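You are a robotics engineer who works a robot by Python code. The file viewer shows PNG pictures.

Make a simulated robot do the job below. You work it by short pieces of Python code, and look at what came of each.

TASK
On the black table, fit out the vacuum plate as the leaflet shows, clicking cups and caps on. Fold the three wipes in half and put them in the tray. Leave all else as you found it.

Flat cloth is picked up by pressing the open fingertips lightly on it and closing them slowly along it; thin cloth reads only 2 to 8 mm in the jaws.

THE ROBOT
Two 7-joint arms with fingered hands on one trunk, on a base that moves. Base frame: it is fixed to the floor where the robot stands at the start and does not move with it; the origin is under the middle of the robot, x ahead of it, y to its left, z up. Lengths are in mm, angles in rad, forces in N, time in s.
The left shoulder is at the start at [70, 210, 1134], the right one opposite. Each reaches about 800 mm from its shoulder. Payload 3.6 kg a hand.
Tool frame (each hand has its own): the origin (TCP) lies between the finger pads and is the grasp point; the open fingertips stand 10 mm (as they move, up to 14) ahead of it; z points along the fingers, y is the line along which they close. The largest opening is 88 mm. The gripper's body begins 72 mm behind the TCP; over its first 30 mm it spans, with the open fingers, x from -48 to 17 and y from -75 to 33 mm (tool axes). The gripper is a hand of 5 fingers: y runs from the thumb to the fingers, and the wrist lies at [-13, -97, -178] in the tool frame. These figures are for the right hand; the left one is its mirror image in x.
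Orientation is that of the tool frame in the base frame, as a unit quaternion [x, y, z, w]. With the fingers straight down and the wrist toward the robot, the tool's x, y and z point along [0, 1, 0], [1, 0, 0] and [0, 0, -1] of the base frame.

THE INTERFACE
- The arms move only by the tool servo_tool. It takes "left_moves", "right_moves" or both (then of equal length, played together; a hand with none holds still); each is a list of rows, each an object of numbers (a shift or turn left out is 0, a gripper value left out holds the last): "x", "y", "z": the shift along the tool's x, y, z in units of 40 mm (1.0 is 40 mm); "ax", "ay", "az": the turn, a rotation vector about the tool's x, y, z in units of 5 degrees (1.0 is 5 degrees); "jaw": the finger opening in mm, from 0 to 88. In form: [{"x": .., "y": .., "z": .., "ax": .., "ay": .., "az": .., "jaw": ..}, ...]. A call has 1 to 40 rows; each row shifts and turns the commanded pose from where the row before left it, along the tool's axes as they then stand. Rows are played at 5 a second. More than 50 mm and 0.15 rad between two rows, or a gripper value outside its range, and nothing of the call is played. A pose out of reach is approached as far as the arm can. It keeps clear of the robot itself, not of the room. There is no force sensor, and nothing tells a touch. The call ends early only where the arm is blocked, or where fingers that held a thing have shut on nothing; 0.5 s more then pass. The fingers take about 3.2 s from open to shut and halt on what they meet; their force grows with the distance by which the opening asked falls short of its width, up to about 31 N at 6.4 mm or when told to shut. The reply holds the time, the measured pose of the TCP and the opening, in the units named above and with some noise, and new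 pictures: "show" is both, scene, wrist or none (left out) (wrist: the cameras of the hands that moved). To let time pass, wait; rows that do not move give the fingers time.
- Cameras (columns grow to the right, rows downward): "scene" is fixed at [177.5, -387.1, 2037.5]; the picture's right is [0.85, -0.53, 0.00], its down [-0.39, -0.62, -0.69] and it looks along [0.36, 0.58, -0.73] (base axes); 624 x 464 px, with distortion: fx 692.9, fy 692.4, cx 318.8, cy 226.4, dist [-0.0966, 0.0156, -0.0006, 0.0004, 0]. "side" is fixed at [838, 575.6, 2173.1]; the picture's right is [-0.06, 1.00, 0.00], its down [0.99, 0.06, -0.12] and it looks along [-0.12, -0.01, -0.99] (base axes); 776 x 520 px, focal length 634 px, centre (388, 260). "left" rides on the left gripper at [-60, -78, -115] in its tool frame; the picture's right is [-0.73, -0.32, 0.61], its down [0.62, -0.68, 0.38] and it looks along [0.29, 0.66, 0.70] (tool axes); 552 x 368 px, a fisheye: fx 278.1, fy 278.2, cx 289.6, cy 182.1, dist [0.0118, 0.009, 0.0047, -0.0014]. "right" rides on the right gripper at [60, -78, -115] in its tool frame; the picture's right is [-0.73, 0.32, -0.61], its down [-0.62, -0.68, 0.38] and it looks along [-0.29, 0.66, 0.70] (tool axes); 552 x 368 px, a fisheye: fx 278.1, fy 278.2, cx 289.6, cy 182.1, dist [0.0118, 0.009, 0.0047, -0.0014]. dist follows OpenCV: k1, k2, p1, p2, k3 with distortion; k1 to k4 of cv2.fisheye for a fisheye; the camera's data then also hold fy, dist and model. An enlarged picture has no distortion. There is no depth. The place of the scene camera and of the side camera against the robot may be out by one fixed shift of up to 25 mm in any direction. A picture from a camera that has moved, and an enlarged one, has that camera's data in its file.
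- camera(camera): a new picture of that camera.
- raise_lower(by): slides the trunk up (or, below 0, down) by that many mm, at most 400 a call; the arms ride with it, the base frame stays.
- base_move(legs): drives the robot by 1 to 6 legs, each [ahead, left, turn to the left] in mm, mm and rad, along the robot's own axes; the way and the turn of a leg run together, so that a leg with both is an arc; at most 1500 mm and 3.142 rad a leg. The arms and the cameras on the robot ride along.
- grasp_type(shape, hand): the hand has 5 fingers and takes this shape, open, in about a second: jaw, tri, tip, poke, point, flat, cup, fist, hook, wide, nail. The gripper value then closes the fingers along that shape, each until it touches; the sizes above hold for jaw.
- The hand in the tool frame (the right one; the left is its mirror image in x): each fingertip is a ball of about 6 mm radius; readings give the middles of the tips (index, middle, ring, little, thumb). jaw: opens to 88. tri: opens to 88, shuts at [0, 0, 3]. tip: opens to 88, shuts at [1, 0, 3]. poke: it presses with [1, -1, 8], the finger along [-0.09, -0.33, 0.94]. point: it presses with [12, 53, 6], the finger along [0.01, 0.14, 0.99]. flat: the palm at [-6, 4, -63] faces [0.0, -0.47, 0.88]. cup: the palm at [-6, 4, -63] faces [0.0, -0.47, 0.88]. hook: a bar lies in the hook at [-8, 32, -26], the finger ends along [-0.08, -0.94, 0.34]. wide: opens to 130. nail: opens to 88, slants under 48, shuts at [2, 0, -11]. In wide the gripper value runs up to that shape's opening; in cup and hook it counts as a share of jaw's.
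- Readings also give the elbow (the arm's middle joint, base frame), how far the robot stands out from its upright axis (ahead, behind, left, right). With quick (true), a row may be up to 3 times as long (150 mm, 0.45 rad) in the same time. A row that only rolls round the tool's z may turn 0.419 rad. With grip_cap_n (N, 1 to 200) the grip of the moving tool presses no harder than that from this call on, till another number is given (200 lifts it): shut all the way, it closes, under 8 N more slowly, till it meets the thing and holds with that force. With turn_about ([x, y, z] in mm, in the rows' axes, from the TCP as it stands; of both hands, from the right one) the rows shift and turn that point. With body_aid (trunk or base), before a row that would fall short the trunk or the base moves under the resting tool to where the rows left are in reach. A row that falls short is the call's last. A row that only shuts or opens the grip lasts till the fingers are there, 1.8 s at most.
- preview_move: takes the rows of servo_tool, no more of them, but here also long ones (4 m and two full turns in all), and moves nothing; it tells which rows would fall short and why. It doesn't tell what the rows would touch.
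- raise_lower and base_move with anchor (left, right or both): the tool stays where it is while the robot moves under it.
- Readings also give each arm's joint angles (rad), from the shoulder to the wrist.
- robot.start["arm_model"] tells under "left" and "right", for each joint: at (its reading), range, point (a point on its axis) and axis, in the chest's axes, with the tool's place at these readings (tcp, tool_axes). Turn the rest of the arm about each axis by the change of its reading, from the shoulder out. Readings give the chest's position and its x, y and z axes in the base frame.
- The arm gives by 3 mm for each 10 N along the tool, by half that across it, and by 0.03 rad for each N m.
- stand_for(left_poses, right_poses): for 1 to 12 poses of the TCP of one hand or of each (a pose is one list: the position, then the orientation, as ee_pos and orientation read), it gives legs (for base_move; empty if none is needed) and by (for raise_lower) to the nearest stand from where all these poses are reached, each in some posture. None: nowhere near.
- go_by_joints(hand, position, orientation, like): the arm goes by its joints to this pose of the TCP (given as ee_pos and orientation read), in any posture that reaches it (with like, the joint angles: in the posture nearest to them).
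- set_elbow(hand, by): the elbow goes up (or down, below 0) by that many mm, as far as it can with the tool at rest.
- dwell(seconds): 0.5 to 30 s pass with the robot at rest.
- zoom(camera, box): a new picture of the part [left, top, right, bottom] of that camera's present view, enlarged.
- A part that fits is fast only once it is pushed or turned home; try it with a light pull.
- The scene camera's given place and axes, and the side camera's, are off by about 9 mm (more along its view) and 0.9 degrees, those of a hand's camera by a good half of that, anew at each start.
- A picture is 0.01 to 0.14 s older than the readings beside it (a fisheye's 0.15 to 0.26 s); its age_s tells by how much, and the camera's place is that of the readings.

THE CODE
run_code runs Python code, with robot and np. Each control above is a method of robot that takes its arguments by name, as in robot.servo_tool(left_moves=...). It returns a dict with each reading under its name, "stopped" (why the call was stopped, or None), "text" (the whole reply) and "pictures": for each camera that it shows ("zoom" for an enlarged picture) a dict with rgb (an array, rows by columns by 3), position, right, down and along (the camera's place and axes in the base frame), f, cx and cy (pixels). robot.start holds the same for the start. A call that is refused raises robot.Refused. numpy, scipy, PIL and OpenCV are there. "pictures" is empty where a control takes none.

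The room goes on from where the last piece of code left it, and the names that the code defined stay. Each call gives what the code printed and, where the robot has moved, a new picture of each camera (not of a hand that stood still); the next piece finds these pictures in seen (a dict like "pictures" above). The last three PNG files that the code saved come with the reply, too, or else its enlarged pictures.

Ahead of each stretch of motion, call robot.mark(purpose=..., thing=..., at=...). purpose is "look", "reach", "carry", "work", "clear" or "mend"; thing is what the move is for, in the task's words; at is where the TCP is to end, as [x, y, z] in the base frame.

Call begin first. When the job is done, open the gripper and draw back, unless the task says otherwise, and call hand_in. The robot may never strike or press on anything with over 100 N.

Request:
begin()

```text
The code runs in /workdir/runs/start0.
clock: 0.0
left_ee_pos: [457.5, 365.0, 1178.0]
left_orientation: [0.707, 0.707, 0.0, 0.0]
left_grip_width: 87.8
left_shape: jaw
left_fingertips: [[-4.9, 49.3, 1.9], [8.8, 50.8, 3.0], [22.8, 50.5, -0.3], [35.2, 46.8, -15.5], [0.6, -50.3, 0.7]]
left_joint angles: [0.012, 2.026, 0.407, 1.88, 1.85, -1.206, 0.487]
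left_elbow: [95.0, 481.0, 1279.0]
right_ee_pos: [576.5, -40.6, 998.8]
right_orientation: [0.706, 0.708, -0.001, -0.001]
right_grip_width: 87.8
right_shape: jaw
right_fingertips: [[5.4, 48.9, 2.5], [-9.2, 50.0, 2.7], [-23.2, 49.0, -0.1], [-35.3, 48.0, -16.3], [0.0, -50.6, 1.3]]
right_joint angles: [1.937, 0.422, -1.901, 1.703, -1.908, 1.178, -1.751]
right_elbow: [345.0, -311.0, 1229.0]
trunk travel left (down, up): [-669.0, 271.0]
robot x, y, heading: [0.5, 0.4, 0.002]
stands out: [640.0, 270.0, 560.0, 380.0]
chest position: [2.9, 1.2, 1133.4]
chest axes: [[1.0, 0.0, -0.0025], [0.0, 1.0, -0.0011], [0.0025, 0.0011, 1.0]]
at 0 s; pictures: scene, right, left, side
```

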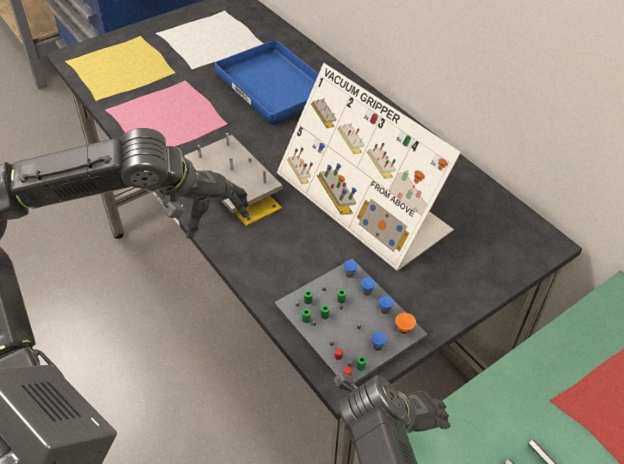

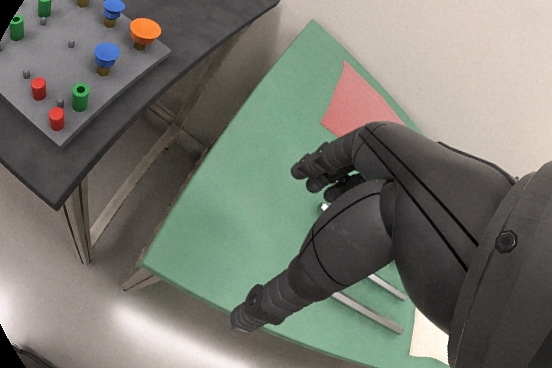

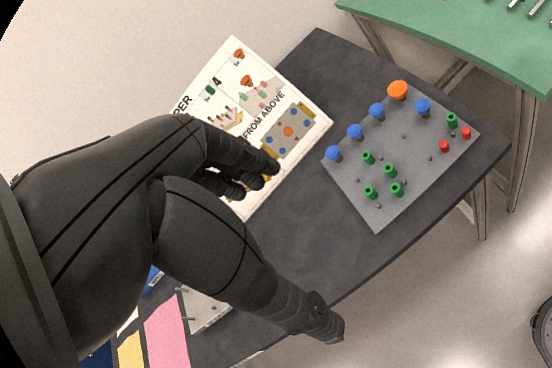

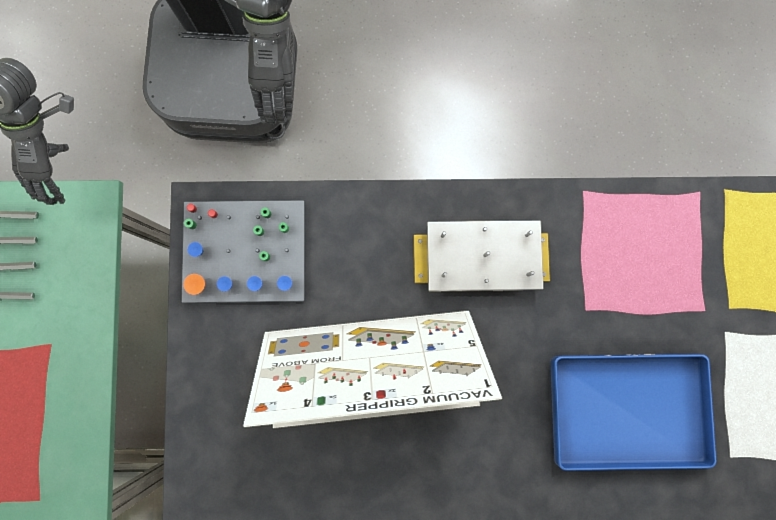

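```python
print(robot.start.keys())
print(robot.start['arm_model'])
for k,v in robot.start['pictures'].items():
    print(k,{a:(b if a!='rgb' else b.shape) for a,b in v.items()})
r=robot.zoom(camera='scene',box=[270,55,470,275]); print(r['text'])
r=robot.zoom(camera='side',box=[235,300,510,440]); print(r['text'])
r=robot.zoom(camera='side',box=[170,190,320,310]); print(r['text'])
```

```text
dict_keys(['stopped', 'text', 'clock', 'left_ee_pos', 'left_orientation', 'left_grip_width', 'left_shape', 'left_fingertips', 'left_joint angles', 'left_elbow', 'right_ee_pos', 'right_orientation', 'right_grip_width', 'right_shape', 'right_fingertips', 'right_joint angles', 'right_elbow', 'trunk travel left (down, up)', 'robot x, y, heading', 'stands out', 'chest position', 'chest axes', 'pictures', 'arm_model'])
{'left': {'at': [0.01152, 2.02703, 0.40649, 1.87902, 1.85075, -1.20672, 0.48747], 'range': [[-1.15192, 2.96706], [-0.40143, 2.56563], [-2.56563, 2.56563], [0.03491, 2.51327], [-2.86234, 2.86234], [-1.41372, 1.41372], [-3.00197, 3.00197]], 'point': [[67.1, 141.1, 0.5], [67.1, 209.0, 0.5], [66.6, 291.6, 41.2], [91.8, 479.2, 146.7], [181.0, 461.7, 182.4], [353.7, 374.8, 225.2], [387.1, 374.9, 181.4]], 'axis': [[0.0, -1.0, -0.0011], [0.9999, 0.0, 0.014], [0.0062, -0.8972, -0.4416], [0.4069, 0.4056, -0.8185], [-0.8723, 0.4386, -0.2163], [-0.3731, -0.8828, -0.2854], [-0.606, -0.001, 0.7955]], 'slides': [False, False, False, False, False, False, False], 'tcp': [451.6, 362.5, 47.9], 'tool_axes': [[0.0006, 1.0, 0.0017], [1.0, -0.0006, 0.0053], [0.0053, 0.0017, -1.0]]}, 'right': {'at': [1.93679, 0.42237, -1.90031, 1.70327, -1.90817, 1.1781, -1.75126], 'range': [[-1.15192, 2.96706], [-0.40143, 2.56563], [-2.56563, 2.56563], [0.03491, 2.51327], [-2.86234, 2.86234], [-1.41372, 1.41372],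 [-3.00197, 3.00197]], 'point': [[67.1, -143.6, 0.2], [67.1, -211.5, 0.1], [145.4, -249.3, 30.3], [342.1, -312.3, 96.0], [402.2, -236.0, 86.0], [473.9, -55.8, 45.7], [507.1, -55.7, 2.0]], 'axis': [[0.0, -1.0, -0.0011], [0.3602, 0.001, -0.9329], [0.8509, -0.4103, 0.3281], [-0.2171, 0.2941, 0.9308], [0.3619, 0.9098, -0.2031], [-0.7836, 0.1789, -0.5949], [0.605, 0.0023, -0.7962]], 'slides': [False, False, False, False, False, False, False], 'tcp': [571.4, -42.8, -131.7], 'tool_axes': [[-0.0019, 1.0, 0.0015], [1.0, 0.0019, 0.004], [0.004, 0.0015, -1.0]]}}
scene {'position': array([ 177.5, -387.1, 2037.5]), 'right': array([ 0.8486, -0.5291,  0.    ]), 'down': array([-0.3854, -0.6182, -0.685 ]), 'along': array([ 0.3624,  0.5813, -0.7285]), 'f': 692.9, 'cx': 318.8, 'cy': 226.4, 'fy': 692.4, 'dist': array([-0.0966,  0.0156, -0.0006,  0.0004,  0.    ]), 'model': 'radial', 'age_s': 0.119, 'rgb': (464, 624, 3)}
right {'position': array([ 498.2,   18.6, 1113.9]), 'right': array([ 0.3239, -0.7252,  0.6076]), 'down': array([-0.6806, -0.6247, -0.3828]), 'along': array([ 0.6572, -0.2896, -0.6959]), 'f': 278.1, 'cx': 289.6, 'cy': 182.1, 'fy': 278.2, 'dist': array([ 0.0118,  0.009 ,  0.0047, -0.0014]), 'model': 'fisheye', 'age_s': 0.21, 'rgb': (368, 552, 3)}
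left {'position': array([ 379.2,  305.6, 1292.9]), 'right': array([-0.3232, -0.7257, -0.6073]), 'down': array([-0.6802,  0.6244, -0.3841]), 'along': array([ 0.658 ,  0.289 , -0.6954]), 'f': 278.1, 'cx': 289.6, 'cy': 182.1, 'fy': 278.2, 'dist': array([ 0.0118,  0.009 ,  0.0047, -0.0014]), 'model': 'fisheye', 'age_s': 0.254, 'rgb': (368, 552, 3)}
side {'position': array([ 838. ,  575.6, 2173.1]), 'right': array([-0.0645,  0.9979,  0.    ]), 'down': array([ 0.991 ,  0.064 , -0.1175]), 'along': array([-0.1172, -0.0076, -0.9931]), 'f': 634.2, 'cx': 388.0, 'cy': 260.0, 'age_s': 0.089, 'rgb': (520, 776, 3)}
2.06 times; it has an f, cx and cy of its own
2.82 times; it has an f, cx and cy of its own
4.33 times; it has an f, cx and cy of its own
at 0 s; pictures: 002_zoom.png, 003_zoom.png, 004_zoom.png
```

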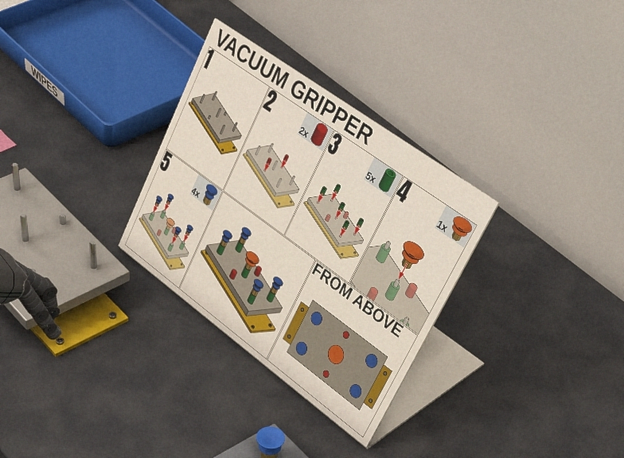

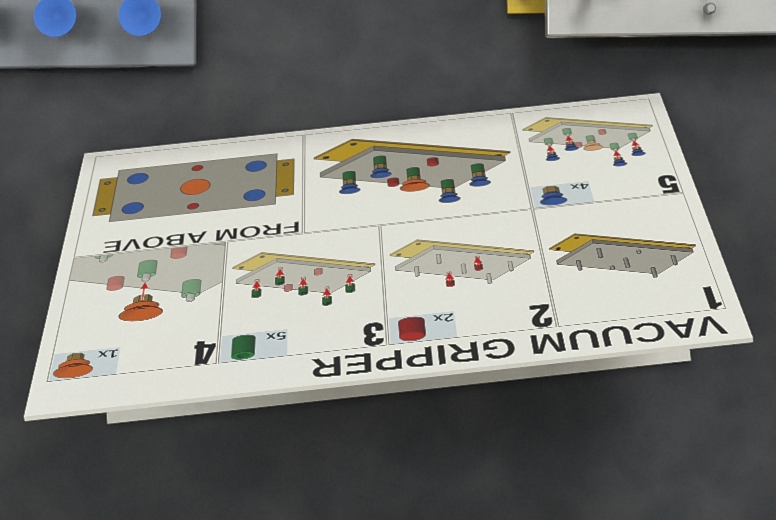

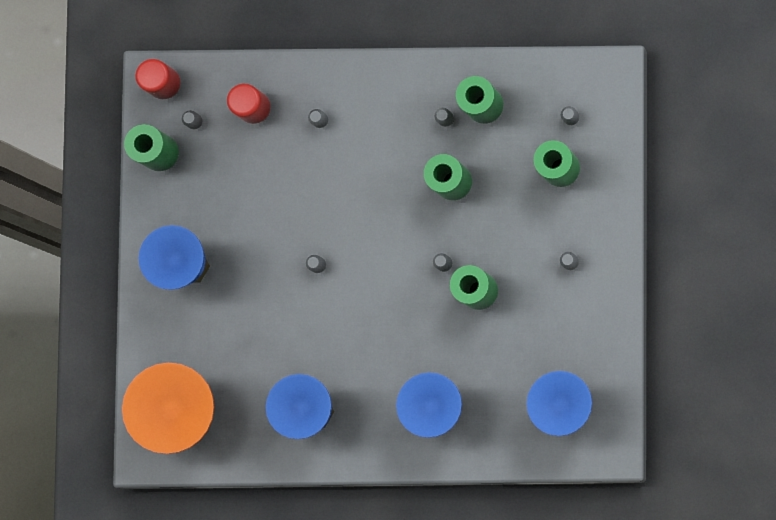

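```python
r=robot.zoom(camera='scene',box=[305,85,395,155])
r=robot.zoom(camera='scene',box=[360,125,465,205])
r=robot.zoom(camera='scene',box=[280,135,385,220])
```

```text
at 0 s; pictures: 005_zoom.png, 006_zoom.png, 007_zoom.png
```

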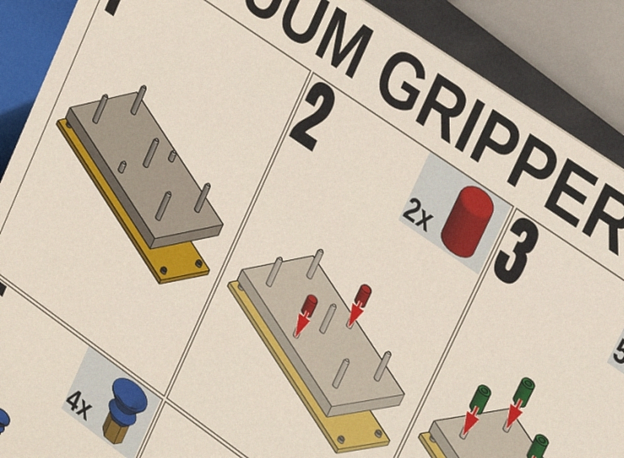

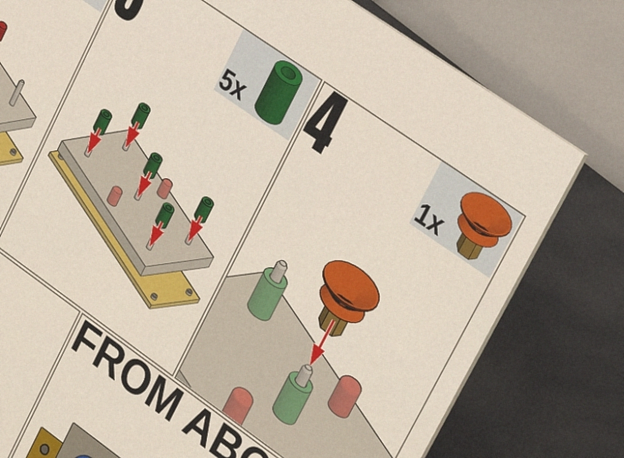

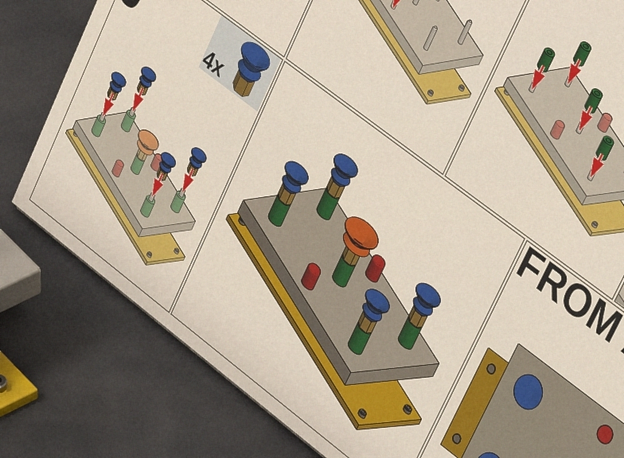

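```python
r=robot.zoom(camera='scene',box=[270,250,440,390])
r=robot.zoom(camera='scene',box=[175,120,305,230])
r=robot.zoom(camera='side',box=[405,205,560,305])
```

```text
at 0 s; pictures: 008_zoom.png, 009_zoom.png, 010_zoom.png
```

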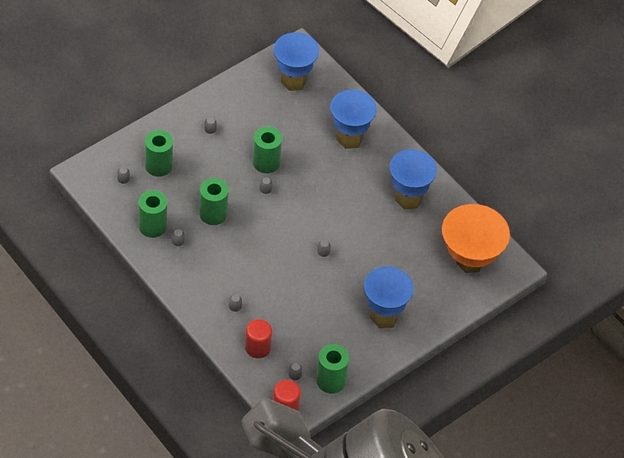

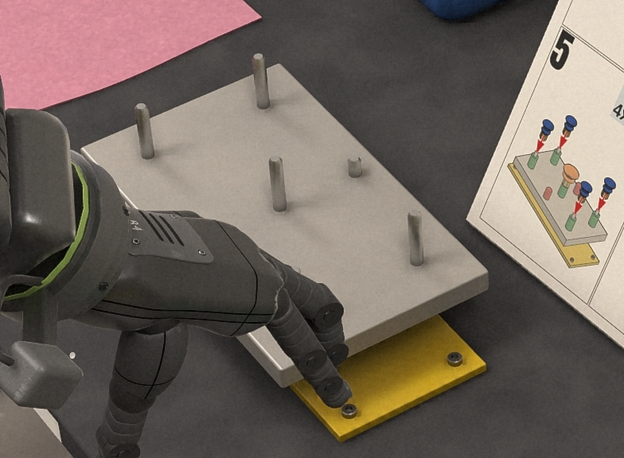

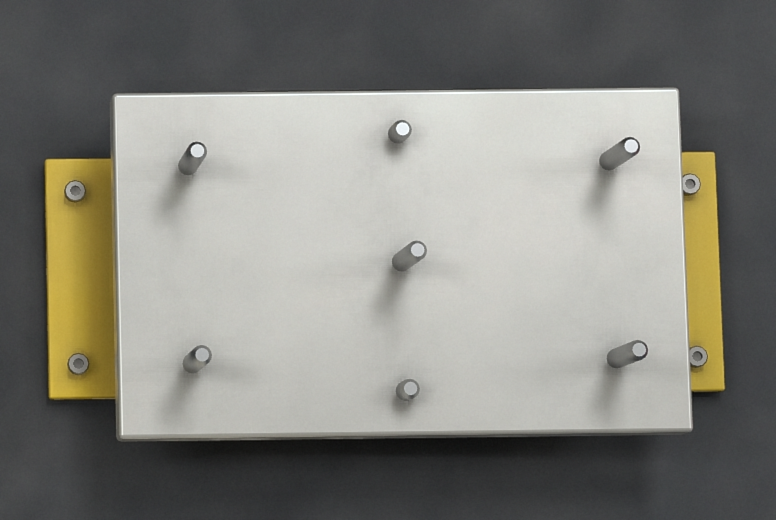

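```python
import cv2, pickle, os
from PIL import Image, ImageDraw
from scipy.spatial.transform import Rotation as Rot
from scipy.optimize import least_squares
np.set_printoptions(precision=2,suppress=True,linewidth=160)
def camR(p): 
    R=np.array([p['right'],p['down'],p['along']],float)
    u,s,vt=np.linalg.svd(R); return u@vt
def norm_xy(p,uv):
    uv=np.array(uv,float).reshape(-1,1,2)
    K=np.array([[p['f'],0,p['cx']],[0,p.get('fy',p['f']),p['cy']],[0,0,1.]])
    m=p.get('model')
    if m=='fisheye': return cv2.fisheye.undistortPoints(uv,K,np.array(p['dist'],float)).reshape(-1,2)
    if m=='radial': return cv2.undistortPoints(uv,K,np.array(p['dist'],float)).reshape(-1,2)
    return (uv.reshape(-1,2)-[p['cx'],p['cy']])/[p['f'],p.get('fy',p['f'])]
def ray(p,uv):
    x=norm_xy(p,uv)[0]; d=camR(p).T@np.array([x[0],x[1],1.]); return np.array(p['position'],float),d/np.linalg.norm(d)
def onz(p,uv,z):
    o,d=ray(p,uv); return o+d*(z-o[2])/d[2]
def proj(p,X):
    X=np.array(X,float).reshape(-1,3); c=(X-p['position'])@camR(p).T
    K=np.array([[p['f'],0,p['cx']],[0,p.get('fy',p['f']),p['cy']],[0,0,1.]])
    m=p.get('model')
    if m=='fisheye':
        r=np.hypot(c[:,0],c[:,1]); th=np.arctan2(r,c[:,2]); k=p['dist']
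        td=th*(1+k[0]*th**2+k[1]*th**4+k[2]*th**6+k[3]*th**8)
        s=td/np.maximum(r,1e-9)
        return np.c_[K[0,0]*c[:,0]*s+K[0,2],K[1,1]*c[:,1]*s+K[1,2]]
    if m=='radial': return cv2.projectPoints(c,np.zeros(3),np.zeros(3),K,np.array(p['dist'],float))[0].reshape(-1,2)
    return c[:,:2]/c[:,2:]*[K[0,0],K[1,1]]+[K[0,2],K[1,2]]
def tri(rays):
    A=np.zeros((3,3));b=np.zeros(3)
    for o,d in rays:
        M=np.eye(3)-np.outer(d,d);A+=M;b+=M@o
    X=np.linalg.solve(A,b); return X,[float(np.linalg.norm(np.cross(X-o,d))) for o,d in rays]
Z={}
def zm(name,cam,box):
    r=robot.zoom(camera=cam,box=[int(round(b)) for b in box]); p=r['pictures']['zoom']; Z[name]=p; return p
def meta(p): return {a:(b if a!='rgb' else b.shape) for a,b in p.items()}
S0=robot.start['pictures']
zm('L0rack','left',[315,70,495,240]); print(meta(Z['L0rack']))
zm('R0rack','right',[0,0,180,150]); print(meta(Z['R0rack']))
zm('sc_rack','scene',[270,250,440,390]); print(meta(Z['sc_rack']))
```

```text
{'position': array([ 379.2,  305.6, 1292.9]), 'right': array([-0.32, -0.73, -0.61]), 'down': array([-0.68,  0.62, -0.38]), 'along': array([ 0.66,  0.29, -0.7 ]), 'f': 635.7, 'cx': -58.5, 'cy': 360.4, 'age_s': 0.254, 'rgb': (552, 552, 3)}
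{'position': array([ 498.2,   18.6, 1113.9]), 'right': array([ 0.32, -0.73,  0.61]), 'down': array([-0.68, -0.62, -0.38]), 'along': array([ 0.66, -0.29, -0.7 ]), 'f': 272.9, 'cx': 585.1, 'cy': 585.1, 'age_s': 0.21, 'rgb': (552, 552, 3)}
{'position': array([ 177.5, -387.1, 2037.5]), 'right': array([ 0.85, -0.53,  0.  ]), 'down': array([-0.39, -0.62, -0.69]), 'along': array([ 0.36,  0.58, -0.73]), 'f': 2245.1, 'cx': 193.5, 'cy': -76.7, 'age_s': 0.119, 'rgb': (458, 624, 3)}
at 0 s; pictures: 011_zoom.png, 012_zoom.png, 013_zoom.png
```

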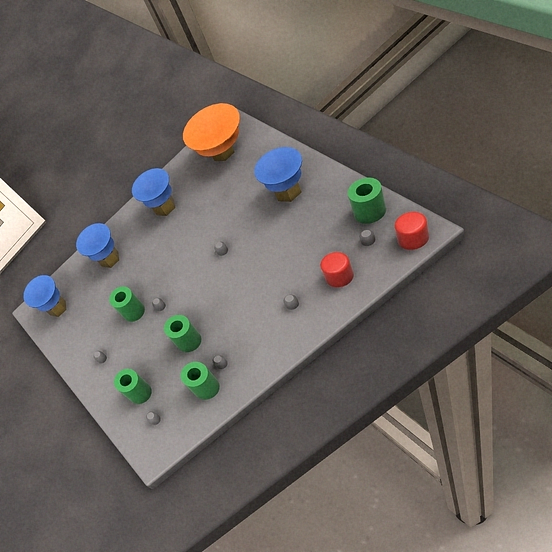

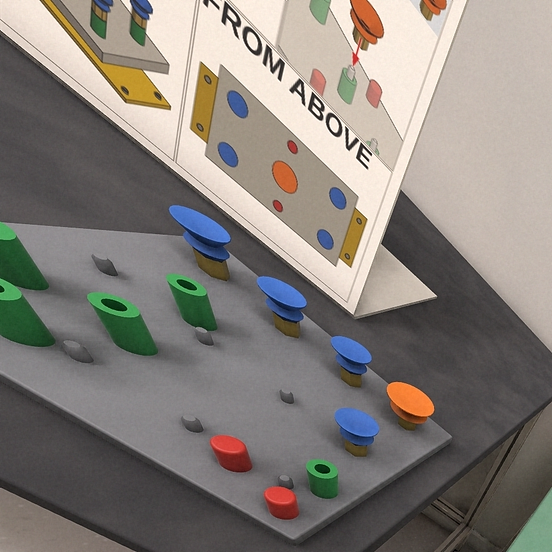

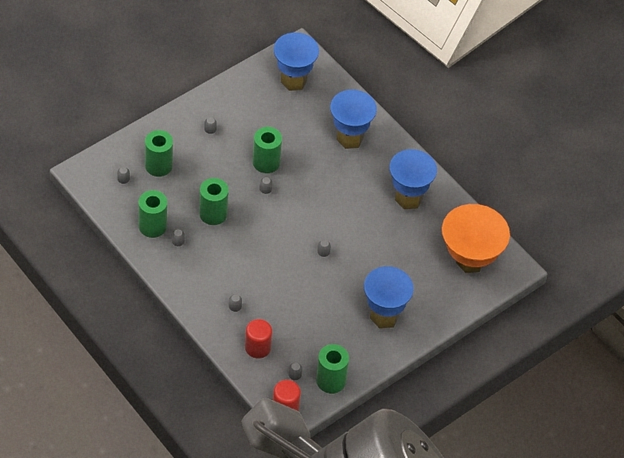

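```python
zm('sd_rack','side',[170,190,320,310]); zm('sd_plate','side',[405,205,560,305]); zm('sc_plate','scene',[175,120,305,230])
obs={
'rackA':{'sd_rack':(125,51),'L0rack':(464,229),'R0rack':(297,539)},
'rackB':{'sd_rack':(645,46),'L0rack':(149,485),'sc_rack':(50,171)},
'rackC':{'sd_rack':(645,480),'L0rack':(12,313),'sc_rack':(302,29)},
'rackD':{'sd_rack':(114,485),'sc_rack':(547,273),'R0rack':(451,436)},
'red1':{'sd_rack':(154,76),'L0rack':(412,223),'sc_rack':(287,389),'R0rack':(280,496)},
'red2':{'sd_rack':(245,101),'L0rack':(336,263),'sc_rack':(259,329),'R0rack':(228,445)},
'g1':{'sd_rack':(144,144),'L0rack':(365,187),'sc_rack':(333,354),'R0rack':(322,468)},
'g2':{'sd_rack':(475,95),'L0rack':(195,373),'sc_rack':(152,200)},
'g3':{'sd_rack':(443,173),'L0rack':(177,325),'sc_rack':(214,188),'R0rack':(114,305)},
'g4':{'sd_rack':(553,159),'L0rack':(127,378),'sc_rack':(158,140)},
'g5':{'sd_rack':(469,284),'L0rack':(121,296),'sc_rack':(268,137),'R0rack':(185,284)},
'or':{'sd_rack':(168,408),'L0rack':(211,126),'sc_rack':(476,232),'R0rack':(411,399)},
'b1':{'sd_rack':(171,257),'L0rack':(279,163),'sc_rack':(389,285),'R0rack':(357,420)},
'b2':{'sd_rack':(298,406),'L0rack':(150,183),'sc_rack':(413,167),'R0rack':(351,349)},
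'b3':{'sd_rack':(429,405),'L0rack':(93,238),'sc_rack':(353,106),'R0rack':(282,291)},
'b4':{'sd_rack':(559,403),'L0rack':(40,290),'sc_rack':(297,48),'R0rack':(199,222)},
'pNR':{'sd_plate':(197,151)},
'pNL':{'sd_plate':(631,146),'sc_plate':(141,106)},
'pFL':{'sd_plate':(640,350),'sc_plate':(258,57)},
'pC':{'sd_plate':(418,250),'sc_plate':(276,159)},
'pFR':{'sd_plate':(203,355),'sc_plate':(415,213)},
'sF':{'sd_plate':(410,389),'sc_plate':(354,160)},
'plFL':{'sd_plate':(692,430),'sc_plate':(279,64)},
'plFR':{'sd_plate':(118,438),'sc_plate':(488,274)},
'plNL':{'sd_plate':(679,89),'sc_plate':(81,148)},
'plNR':{'sd_plate':(114,94),'sc_plate':(281,369)},
}
for k,o in obs.items():
    if len(o)>1:
        X,e=tri([ray(Z[c],uv) for c,uv in o.items()]); print(k,X,np.array(e))
```

```text
rackA [585.96 133.34 860.32] [4.24 2.75 2.33]
rackB [563.09 386.93 881.13] [10.    8.55 11.59]
rackC [770.3  404.74 874.34] [10.37  8.09 12.68]
rackD [789.39 158.2  865.07] [13.59 17.08 12.  ]
red1 [596.29 160.97 890.82] [10.3   2.66 17.84 11.69]
red2 [605.85 204.43 887.95] [ 9.67  2.63 18.82 12.04]
g1 [629.81 162.38 898.19] [10.93  2.05 18.18 12.1 ]
g2 [596.17 315.47 909.01] [11.61  8.3  11.47]
g3 [636.9  302.38 891.36] [ 8.45  3.34 20.45 12.89]
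g4 [624.29 353.47 907.37] [10.9   8.8  12.25]
g5 [688.22 319.39 890.13] [ 8.99  3.68 20.05 12.53]
or [753.39 187.89 898.69] [11.61  3.1  17.95 12.23]
b1 [683.27 182.27 902.56] [10.9   2.93 17.99 11.7 ]
b2 [749.6  247.48 898.25] [10.57  3.68 19.15 12.84]
b3 [746.17 307.48 896.77] [ 9.59  4.13 20.01 12.67]
b4 [742.27 367.35 895.52] [ 8.8   4.63 20.22 12.24]
pNL [615.55 843.79 962.22] [8.96 8.96]
pFL [694.26 850.76 960.08] [9.01 9.01]
pC [661.42 763.57 960.57] [8.66 8.66]
pFR [707.2  683.22 959.66] [8.77 8.77]
sF [712.15 767.43 933.69] [9.39 9.39]
plFL [720.14 881.   922.69] [9.41 9.41]
plFR [737.47 655.34 920.38] [9.74 9.74]
plNL [584.38 870.33 924.85] [9.25 9.25]
plNR [601.11 645.23 924.92] [9.15 9.15]
at 0 s; pictures: 014_zoom.png, 015_zoom.png, 016_zoom.png
```

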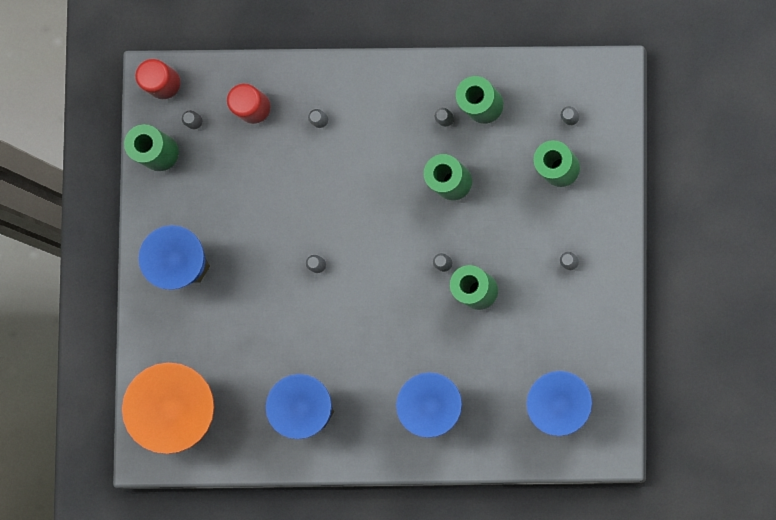

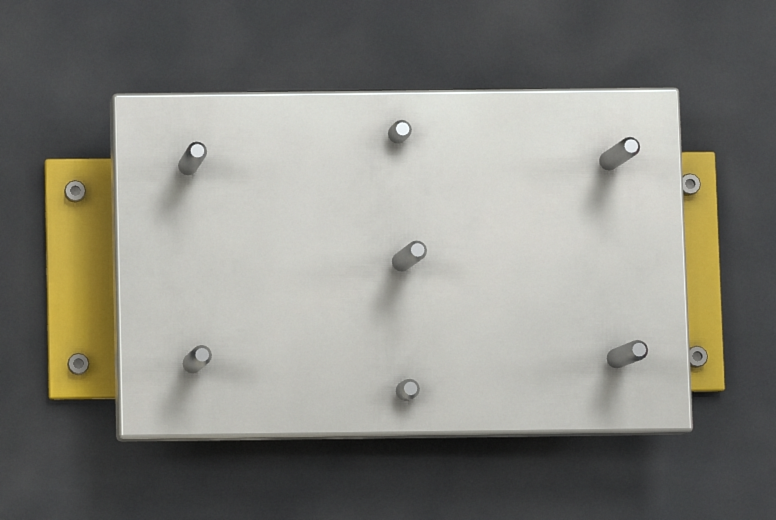

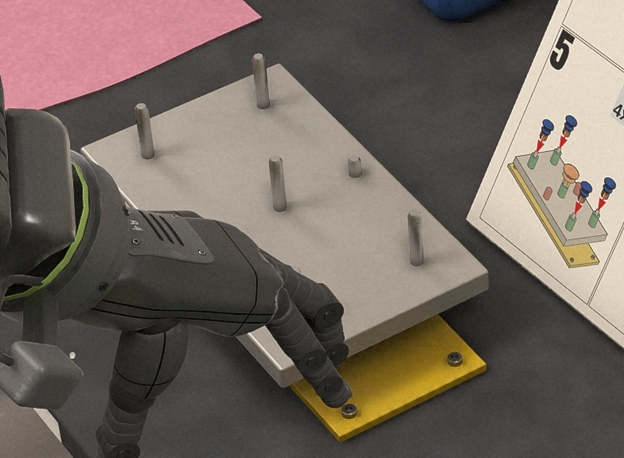

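```python
camof={'sd_rack':'side','sd_plate':'side','sc_rack':'scene','sc_plate':'scene','L0rack':'left','R0rack':'right'}
cams=['scene','side','left','right']
def corr(p,c):
    # c: rotvec(3, rad) and shift (3, mm), both in the camera's own axes
    R=camR(p); R2=Rot.from_rotvec(c[:3]).as_matrix().T@R
    q=dict(p); q['position']=np.array(p['position'])+R.T@c[3:]; q['right'],q['down'],q['along']=R2; return q
names=[k for k in obs if len(obs[k])>1]
X0=np.array([tri([ray(Z[c],uv) for c,uv in obs[k].items()])[0] for k in names])
groups=[['rackA','rackB','rackC','rackD'],['red1','red2'],['g1','g2','g3','g4','g5'],['b1','b2','b3','b4'],['pNL','pFL','pC','pFR'],['plFL','plFR','plNL','plNR']]
def res(x):
    C={c:x[6*i:6*i+6] for i,c in enumerate(cams)}; sh=x[24:27]; X=x[27:].reshape(-1,3); r=[]
    P={}
    for n in camof:
        P[n]=corr(Z[n],C[camof[n]])
        if camof[n] in('scene','side'): P[n]['position']=P[n]['position']+sh
    for k,Xi in zip(names,X):
        for c,uv in obs[k].items(): r+=list((proj(P[c],Xi)[0]-uv)/1.0)
    for c in cams:
        s=1 if c in('scene','side') else .55
        r+=list(C[c][:3]/(0.009*s))+list(C[c][3:]/(np.array([4.5,4.5,7])*s))
    r+=list(sh/12)
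    for g in groups:
        z=np.array([X[names.index(k)][2] for k in g]); r+=list((z-z.mean())/0.3)
    return np.array(r)
sol=least_squares(res,np.r_[np.zeros(27),X0.ravel()],loss='soft_l1')
x=sol.x
for i,c in enumerate(cams): print(c,np.degrees(x[6*i:6*i+3]),x[6*i+3:6*i+6])
print(x[24:27], np.sqrt(np.mean(sol.fun**2)))
W={k:v for k,v in zip(names,x[27:].reshape(-1,3))}
for k in W: print(k,W[k])
CC={c:x[6*i:6*i+6].copy() for i,c in enumerate(cams)}
for c in('scene','side'): CC[c][3:]+=camR(S0[c])@x[24:27]
sd=corr(S0['side'],CC['side'])
zt=W['rackA'][2]-10
for n,uv in dict(tabR=(172,182),tabL=(775,176),pink1=(583,191),pink2=(702,192),pink3=(705,311),pink4=(585,311),yel1=(724,190),wh1=(725,333),wh2=(729,458),tray1=(553,356),tray2=(711,354),tray3=(716,467),tray4=(557,470),lf1=(265,332),lf2=(469,311)).items(): print(n,onz(sd,uv,zt))
zm('a','scene',[365,285,435,350]);zm('b','scene',[290,270,360,335]);zm('c','right',[80,0,180,85])
```

```text
scene [ 0.16  0.62 -0.73] [-0.65  1.62 -2.77]
side [-0.4   0.82 -0.11] [-0.06  0.48  2.65]
left [-0.31  0.12  0.17] [ 0.36  2.2  10.01]
right [ 0.13 -0.16  0.15] [ 4.6  -0.82 -2.89]
[-11.49 -13.39 -15.72] 0.572374975077855
rackA [588.07 141.12 851.38]
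rackB [568.25 388.81 851.33]
rackC [776.26 405.64 851.35]
rackD [795.12 156.84 851.49]
red1 [601.81 162.1  870.93]
red2 [610.7  206.06 870.92]
g1 [635.8  163.42 879.65]
g2 [602.2  315.64 879.6 ]
g3 [640.39 303.7  879.52]
g4 [630.21 354.36 879.61]
g5 [691.56 320.44 879.58]
or [758.87 188.41 885.33]
b1 [689.03 183.22 886.89]
b2 [754.   248.26 886.79]
b3 [749.6  308.19 886.78]
b4 [744.82 367.83 886.87]
pNL [616.48 847.22 930.1 ]
pFL [696.25 853.83 930.02]
pC [663.07 765.61 930.03]
pFR [709.59 684.14 930.01]
sF [714.91 769.69 903.05]
plFL [722.9  885.11 891.53]
plFR [740.94 656.01 891.4 ]
plNL [585.26 874.64 891.54]
plNR [602.8  646.49 891.58]
tabR [545.25 107.89 841.38]
tabL [ 444.93 1384.19  841.38]
pink1 [505.52 974.47 841.38]
pink2 [ 490.42 1227.93  841.38]
pink3 [ 742.5  1236.67  841.38]
pink4 [758.85 986.41 841.38]
yel1 [ 482.88 1274.91  841.38]
wh1 [ 785.33 1278.77  841.38]
wh2 [1037.23 1288.38  841.38]
tray1 [855.48 923.23 841.38]
tray2 [ 830.38 1249.94  841.38]
tray3 [1056.63 1261.98  841.38]
tray4 [1082.47  939.5   841.38]
lf1 [844.84 329.42 841.38]
lf2 [774.57 745.8  841.38]
at 0 s; pictures: 017_zoom.png, 018_zoom.png, 019_zoom.png
```

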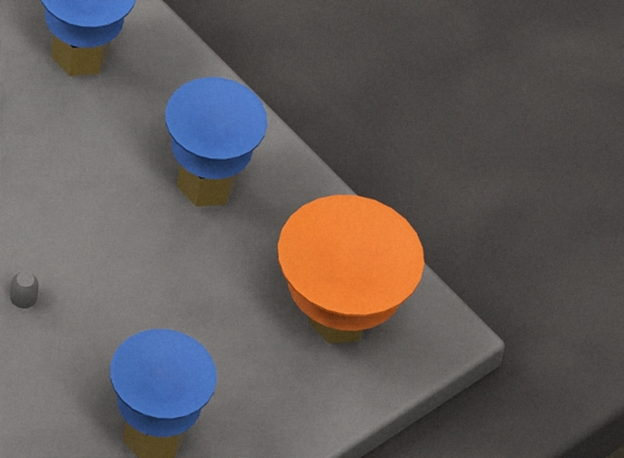

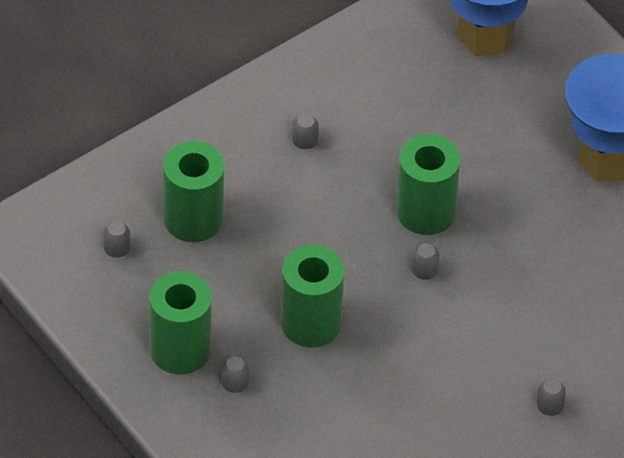

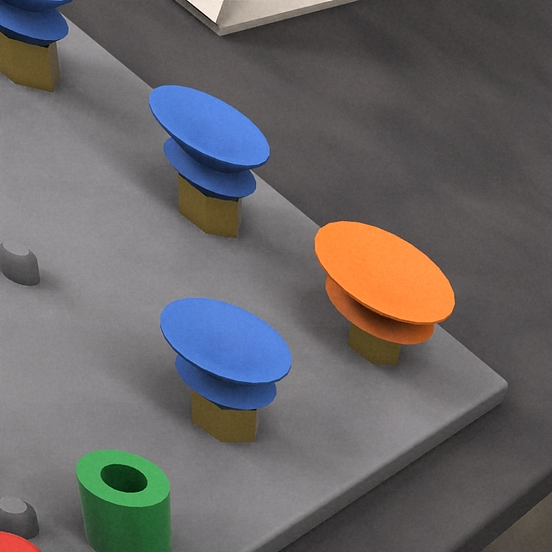

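```python
AM=robot.start['arm_model']
def fk(hand,q):
    m=AM[hand]; R=np.eye(3); t=np.zeros(3); pts=[]
    for i in range(7):
        a=np.array(m['axis'][i]);a=a/np.linalg.norm(a);p=np.array(m['point'][i])
        pts.append(R@p+t)
        Ri=Rot.from_rotvec(a*(q[i]-m['at'][i])).as_matrix()
        t=R@(p-Ri@p)+t; R=R@Ri
    return R@np.array(m['tcp'])+t, R@np.array(m['tool_axes']).T, np.array(pts)
def Rdown(yaw=0.,pitch=0.):
    return Rot.from_euler('z',yaw).as_matrix()@Rot.from_euler('y',pitch).as_matrix()@np.array([[0,1,0],[1,0,0],[0,0,-1.]]).T
def ik(hand,P,R,chest,head,q0):
    Rc=Rot.from_euler('z',head).as_matrix(); P=Rc.T@(np.array(P)-chest); R=Rc.T@R
    lo,hi=np.array(AM[hand]['range']).T
    def f(q):
        p,r,_=fk(hand,q)
        return np.r_[p-P,200*Rot.from_matrix(r@R.T).as_rotvec(),1.0*((q-(lo+hi)/2)/((hi-lo)/2))**3]
    s=least_squares(f,np.clip(q0,lo+1e-3,hi-1e-3),bounds=(lo,hi))
    return s.x,np.linalg.norm(s.fun[:6]),np.min(np.minimum(s.x-lo,hi-s.x)),Rc@fk(hand,s.x)[2][3]+chest
tg=[(602,162,862),(759,188,875),(745,368,875),(602,316,865),(616,847,905),(696,854,950),(696,854,1000),(710,684,905),(630,678,905)]
for chest in [(180,680,1134),(180,680,1230),(220,700,1230),(220,700,1300)]:
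  for yaw in (0,0.4):
    print(chest,yaw)
    q=np.array(AM['right']['at'])
    for t in tg:
        q,e,m,el=ik('right',t,Rdown(yaw),np.array(chest),0.07,q); print('  ',t,q,round(e,1),round(m,2),el.round())
```

```text
(180, 680, 1134) 0
   (602, 162, 862) [ 0.69  1.86 -1.22  1.82 -1.57  0.39 -3.  ] 2.8 0.0 [ 252.  170. 1187.]
   (759, 188, 875) [ 1.69  1.34 -1.99  1.36 -1.57  0.63 -3.  ] 3.6 0.0 [ 380.  189. 1133.]
   (745, 368, 875) [ 1.41  1.24 -1.63  1.82 -2.17  0.91 -2.26] 0.0 0.51 [ 406.  202. 1112.]
   (602, 316, 865) [ 0.4   1.78 -0.87  2.25 -2.35  0.66 -2.06] 0.0 0.26 [ 284.  170. 1180.]
   (616, 847, 905) [ 1.99 -0.23 -2.1   1.66 -1.84  1.17 -1.08] 0.0 0.17 [ 528.  588. 1240.]
   (696, 854, 950) [ 1.96 -0.19 -2.05  1.38 -1.75  1.15 -1.42] 0.0 0.21 [ 535.  576. 1234.]
   (696, 854, 1000) [ 2.08 -0.18 -2.04  1.36 -1.62  1.16 -1.49] 0.0 0.22 [ 521.  574. 1267.]
   (710, 684, 905) [ 1.93  0.31 -2.16  1.85 -2.08  1.08 -1.32] 0.0 0.33 [ 552.  423. 1224.]
   (630, 678, 905) [ 2.08  0.26 -2.26  2.15 -2.11  1.11 -1.01] 0.0 0.3 [ 538.  436. 1265.]
(180, 680, 1134) 0.4
   (602, 162, 862) [-0.48  2.2  -0.69  1.63 -2.36 -0.55 -2.11] 0.0 0.36 [ 376.  222. 1271.]
   (759, 188, 875) [-1.02  2.36 -0.21  1.12 -2.47 -0.66 -1.64] 0.0 0.13 [ 474.  269. 1222.]
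   (745, 368, 875) [-0.83  2.48 -0.01  1.71 -2.24 -0.12 -1.82] 0.0 0.08 [ 473.  300. 1277.]
   (602, 316, 865) [-0.22  2.08 -0.51  2.13 -2.17  0.07 -2.34] 0.0 0.39 [ 336.  204. 1263.]
   (616, 847, 905) [-1.15  2.57  1.05  2.23 -2.3   0.68 -1.44] 149.5 0.0 [ 525.  346. 1232.]
   (696, 854, 950) [-1.15  2.57  1.11  2.06 -2.18  0.63 -1.62] 151.1 0.0 [ 524.  346. 1233.]
   (696, 854, 1000) [-1.15  2.57  1.22  2.04 -2.07  0.7  -1.72] 139.5 0.0 [ 524.  347. 1236.]
   (710, 684, 905) [-1.15  2.57  0.92  1.99 -2.18  0.7  -1.7 ] 39.7 0.0 [ 525.  344. 1228.]
   (630, 678, 905) [-1.15  2.57  0.95  2.23 -2.28  0.89 -1.51] 22.1 0.0 [ 525.  344. 1229.]
(180, 680, 1230) 0
   (602, 162, 862) [-0.34  1.78 -0.57  1.65 -2.18  0.02 -2.31] 0.0 0.69 [ 321.  174. 1266.]
   (759, 188, 875) [ 1.34  1.23 -1.87  1.22 -1.57  0.41 -3.  ] 5.9 0.0 [ 403.  203. 1192.]
   (745, 368, 875) [ 1.12  1.15 -1.55  1.69 -2.38  0.74 -2.16] 0.0 0.49 [ 416.  215. 1164.]
   (602, 316, 865) [ 0.19  1.57 -0.87  2.09 -2.7   0.61 -1.9 ] 0.0 0.16 [ 306.  169. 1210.]
   (616, 847, 905) [ 1.68 -0.25 -2.16  1.56 -2.1   1.22 -1.02] 0.0 0.15 [ 545.  593. 1247.]
   (696, 854, 950) [ 1.69 -0.2  -2.07  1.31 -2.01  1.16 -1.34] 0.0 0.2 [ 550.  581. 1252.]
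   (696, 854, 1000) [ 1.83 -0.2  -2.06  1.36 -1.88  1.15 -1.37] 0.0 0.21 [ 544.  579. 1294.]
   (710, 684, 905) [ 1.65  0.3  -2.16  1.74 -2.33  1.09 -1.26] 0.0 0.33 [ 566.  428. 1239.]
   (630, 678, 905) [ 1.78  0.22 -2.32  2.04 -2.38  1.16 -0.91] 0.0 0.25 [ 565.  448. 1276.]
(180, 680, 1230) 0.4
   (602, 162, 862) [-0.82  1.97 -0.36  1.48 -2.37 -0.45 -2.22] 0.0 0.33 [ 381.  195. 1285.]
   (759, 188, 875) [-1.15  2.24  0.    1.22 -2.43 -0.4  -1.86] 31.6 0.0 [ 463.  246. 1281.]
   (745, 368, 875) [-1.15  2.51  0.06  1.58 -1.36 -0.22 -2.7 ] 0.1 0.0 [ 512.  310. 1305.]
   (602, 316, 865) [-1.05  2.57 -0.42  1.97 -1.13 -0.72 -3.  ] 1.4 0.0 [ 505.  313. 1331.]
   (616, 847, 905) [-1.15  2.57  0.68  2.03 -0.88 -0.07 -3.  ] 217.3 0.0 [ 525.  340. 1318.]
   (696, 854, 950) [-1.15  2.57  0.92  2.09 -2.41  0.52 -1.43] 186.0 0.0 [ 525.  344. 1324.]
   (696, 854, 1000) [-1.15  2.57  1.02  2.08 -2.29  0.58 -1.53] 165.9 0.0 [ 525.  345. 1327.]
   (710, 684, 905) [-1.15  2.57  0.68  2.02 -2.54  0.5  -1.39] 88.6 0.0 [ 525.  340. 1319.]
   (630, 678, 905) [-1.15  2.57  0.67  2.21 -2.63  0.65 -1.25] 70.4 0.0 [ 525.  340. 1318.]
(220, 700, 1230) 0
   (602, 162, 862) [ 0.04  1.8  -1.01  1.68 -2.19 -0.06 -2.34] 0.0 0.66 [ 337.  191. 1276.]
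   (759, 188, 875) [ 1.45  1.35 -2.04  1.33 -1.57  0.35 -3.  ] 6.6 0.0 [ 412.  207. 1206.]
   (745, 368, 875) [ 0.94  1.28 -1.4   1.82 -2.43  0.74 -2.16] 0.0 0.43 [ 418.  215. 1166.]
   (602, 316, 865) [ 0.88  1.69 -1.66  2.15 -2.83  0.53 -1.8 ] 0.0 0.03 [ 316.  186. 1233.]
   (616, 847, 905) [ 1.76 -0.26 -2.2   1.74 -2.1   1.23 -0.84] 0.0 0.14 [ 582.  616. 1268.]
   (696, 854, 950) [ 1.79 -0.17 -2.13  1.55 -2.01  1.16 -1.15] 0.0 0.23 [ 590.  591. 1280.]
   (696, 854, 1000) [ 1.93 -0.16 -2.11  1.59 -1.87  1.15 -1.19] 0.0 0.24 [ 580.  588. 1323.]
   (710, 684, 905) [ 1.71  0.34 -2.23  1.93 -2.39  1.13 -1.11] 0.0 0.28 [ 603.  434. 1254.]
   (630, 678, 905) [ 1.85  0.2  -2.4   2.2  -2.43  1.2  -0.74] 0.0 0.16 [ 603.  474. 1293.]
(220, 700, 1230) 0.4
   (602, 162, 862) [-0.63  1.92 -0.59  1.5  -2.39 -0.5  -2.28] 0.0 0.47 [ 395.  206. 1289.]
   (759, 188, 875) [-1.15  2.15 -0.    1.2  -2.53 -0.47 -1.85] 15.2 0.0 [ 483.  248. 1271.]
   (745, 368, 875) [-1.15  2.1   0.34  1.71 -2.32  0.1  -2.13] 0.0 0.0 [ 481.  246. 1272.]
   (602, 316, 865) [-1.15  1.31  0.57  2.05 -2.09  0.48 -3.  ] 7.1 0.0 [ 274.  191. 1181.]
   (616, 847, 905) [ 1.66 -0.08 -2.14  1.84 -2.37  1.13 -1.19] 0.0 0.29 [ 602.  563. 1242.]
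   (696, 854, 950) [ 1.69  0.   -2.02  1.64 -2.21  1.03 -1.52] 0.0 0.39 [ 605.  540. 1253.]
   (696, 854, 1000) [ 1.83  0.01 -2.01  1.68 -2.06  1.02 -1.55] 0.0 0.4 [ 599.  538. 1297.]
   (710, 684, 905) [ 1.45  0.59 -1.93  1.96 -2.51  1.02 -1.73] 0.0 0.35 [ 579.  366. 1189.]
   (630, 678, 905) [ 1.52  0.59 -2.08  2.23 -2.65  1.17 -1.46] 0.0 0.21 [ 580.  363. 1202.]
(220, 700, 1300) 0
   (602, 162, 862) [ 0.13  1.58 -1.1   1.5  -2.19 -0.06 -2.46] 0.0 0.54 [ 339.  189. 1278.]
   (759, 188, 875) [ 1.14  1.23 -1.87  1.17 -1.57  0.21 -3.  ] 10.6 0.0 [ 434.  222. 1238.]
   (745, 368, 875) [ 0.72  1.16 -1.29  1.66 -2.57  0.64 -2.12] 0.0 0.29 [ 424.  231. 1194.]
   (602, 316, 865) [-0.67  1.1   0.06  1.97 -2.67  0.61 -2.41] 0.0 0.19 [ 259.  216. 1174.]
   (616, 847, 905) [ 1.5  -0.25 -2.25  1.6  -2.29  1.27 -0.87] 0.0 0.14 [ 584.  612. 1262.]
   (696, 854, 950) [ 1.56 -0.18 -2.14  1.44 -2.2   1.18 -1.14] 0.0 0.22 [ 593.  593. 1282.]
   (696, 854, 1000) [ 1.72 -0.18 -2.14  1.52 -2.06  1.17 -1.14] 0.0 0.23 [ 592.  592. 1331.]
   (710, 684, 905) [ 1.47  0.34 -2.19  1.79 -2.56  1.14 -1.13] 0.0 0.28 [ 601.  435. 1255.]
   (630, 678, 905) [ 1.59  0.22 -2.41  2.05 -2.6   1.25 -0.77] 0.0 0.16 [ 609.  468. 1286.]
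(220, 700, 1300) 0.4
   (602, 162, 862) [ 1.52  1.48 -2.57  1.3  -2.86 -0.43 -2.04] 3.1 0.0 [ 364.  193. 1273.]
   (759, 188, 875) [ 1.39  1.02 -2.53  0.83 -2.81 -0.56 -1.7 ] 0.0 0.04 [ 487.  254. 1246.]
   (745, 368, 875) [ 1.26  1.16 -1.99  1.54 -2.03  0.24 -2.72] 0.0 0.28 [ 456.  233. 1244.]
   (602, 316, 865) [-0.26  1.51 -0.62  1.86 -2.55  0.15 -2.45] 0.0 0.31 [ 337.  190. 1260.]
   (616, 847, 905) [ 1.41 -0.06 -2.15  1.7  -2.56  1.14 -1.25] 0.0 0.27 [ 596.  557. 1236.]
   (696, 854, 950) [ 1.47 -0.   -2.02  1.53 -2.39  1.02 -1.53] 0.0 0.39 [ 603.  543. 1258.]
   (696, 854, 1000) [ 1.63  0.   -2.03  1.61 -2.26  1.03 -1.52] 0.0 0.39 [ 606.  541. 1305.]
   (710, 684, 905) [ 1.21  0.56 -1.85  1.81 -2.68  0.97 -1.77] 0.0 0.18 [ 565.  372. 1197.]
   (630, 678, 905) [ 1.19  0.61 -1.95  2.08 -2.85  1.15 -1.58] 0.0 0.02 [ 556.  357. 1192.]
at 0 s; pictures: none, as the robot has not moved
```

```python
zm('sd_pink','side',[570,175,776,325]); zm('sd_tray','side',[540,325,776,485]); zm('sc_wipes','scene',[50,0,340,160])
zm('sc_rackN','scene',[280,300,384,385]); zm('sc_rackF','scene',[325,252,429,352])
zm('sd_rack6a','side',[175,195,245,300]); zm('sd_rack6b','side',[240,195,310,300])
zm('sd_plate6','side',[420,212,550,299]); zm('sc_plate6','scene',[186,125,290,202])
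robot.mark(purpose='reach',thing='red cap',at=[602,162,866])
r=robot.raise_lower(by=90)
r=robot.base_move(legs=[[167,656,0.07]]); print(r['text'])
```

```text
clock: 5.9
left_ee_pos: [582.5, 1053.9, 1268.9]
left_orientation: [0.687, 0.727, 0.0, 0.0]
left_grip_width: 87.8
left_shape: jaw
left_fingertips: [[-4.9, 49.3, 1.9], [8.8, 50.8, 3.0], [22.8, 50.5, -0.3], [35.2, 46.8, -15.5], [0.6, -50.3, 0.7]]
left_joint angles: [0.01, 2.028, 0.408, 1.88, 1.852, -1.208, 0.489]
left_elbow: [214.0, 1151.0, 1369.0]
right_ee_pos: [724.4, 655.9, 1088.8]
right_orientation: [0.686, 0.727, -0.001, -0.001]
right_grip_width: 87.8
right_shape: jaw
right_fingertips: [[5.4, 48.9, 2.5], [-9.2, 50.0, 2.7], [-23.2, 49.0, -0.1], [-35.3, 48.0, -16.3], [0.0, -50.6, 1.3]]
right_joint angles: [1.936, 0.424, -1.897, 1.703, -1.908, 1.18, -1.754]
right_elbow: [509.0, 375.0, 1318.0]
trunk travel left (down, up): [-759.0, 181.0]
robot x, y, heading: [143.7, 665.6, 0.057]
stands out: [640.0, 270.0, 560.0, 380.0]
chest position: [149.3, 665.8, 1223.1]
chest axes: [[0.9984, 0.0564, -0.0022], [-0.0564, 0.9984, 0.0005], [0.0022, -0.0004, 1.0]]
at 6 s; pictures: scene, right, left, side, 026_zoom.png, 027_zoom.png, 028_zoom.png
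```

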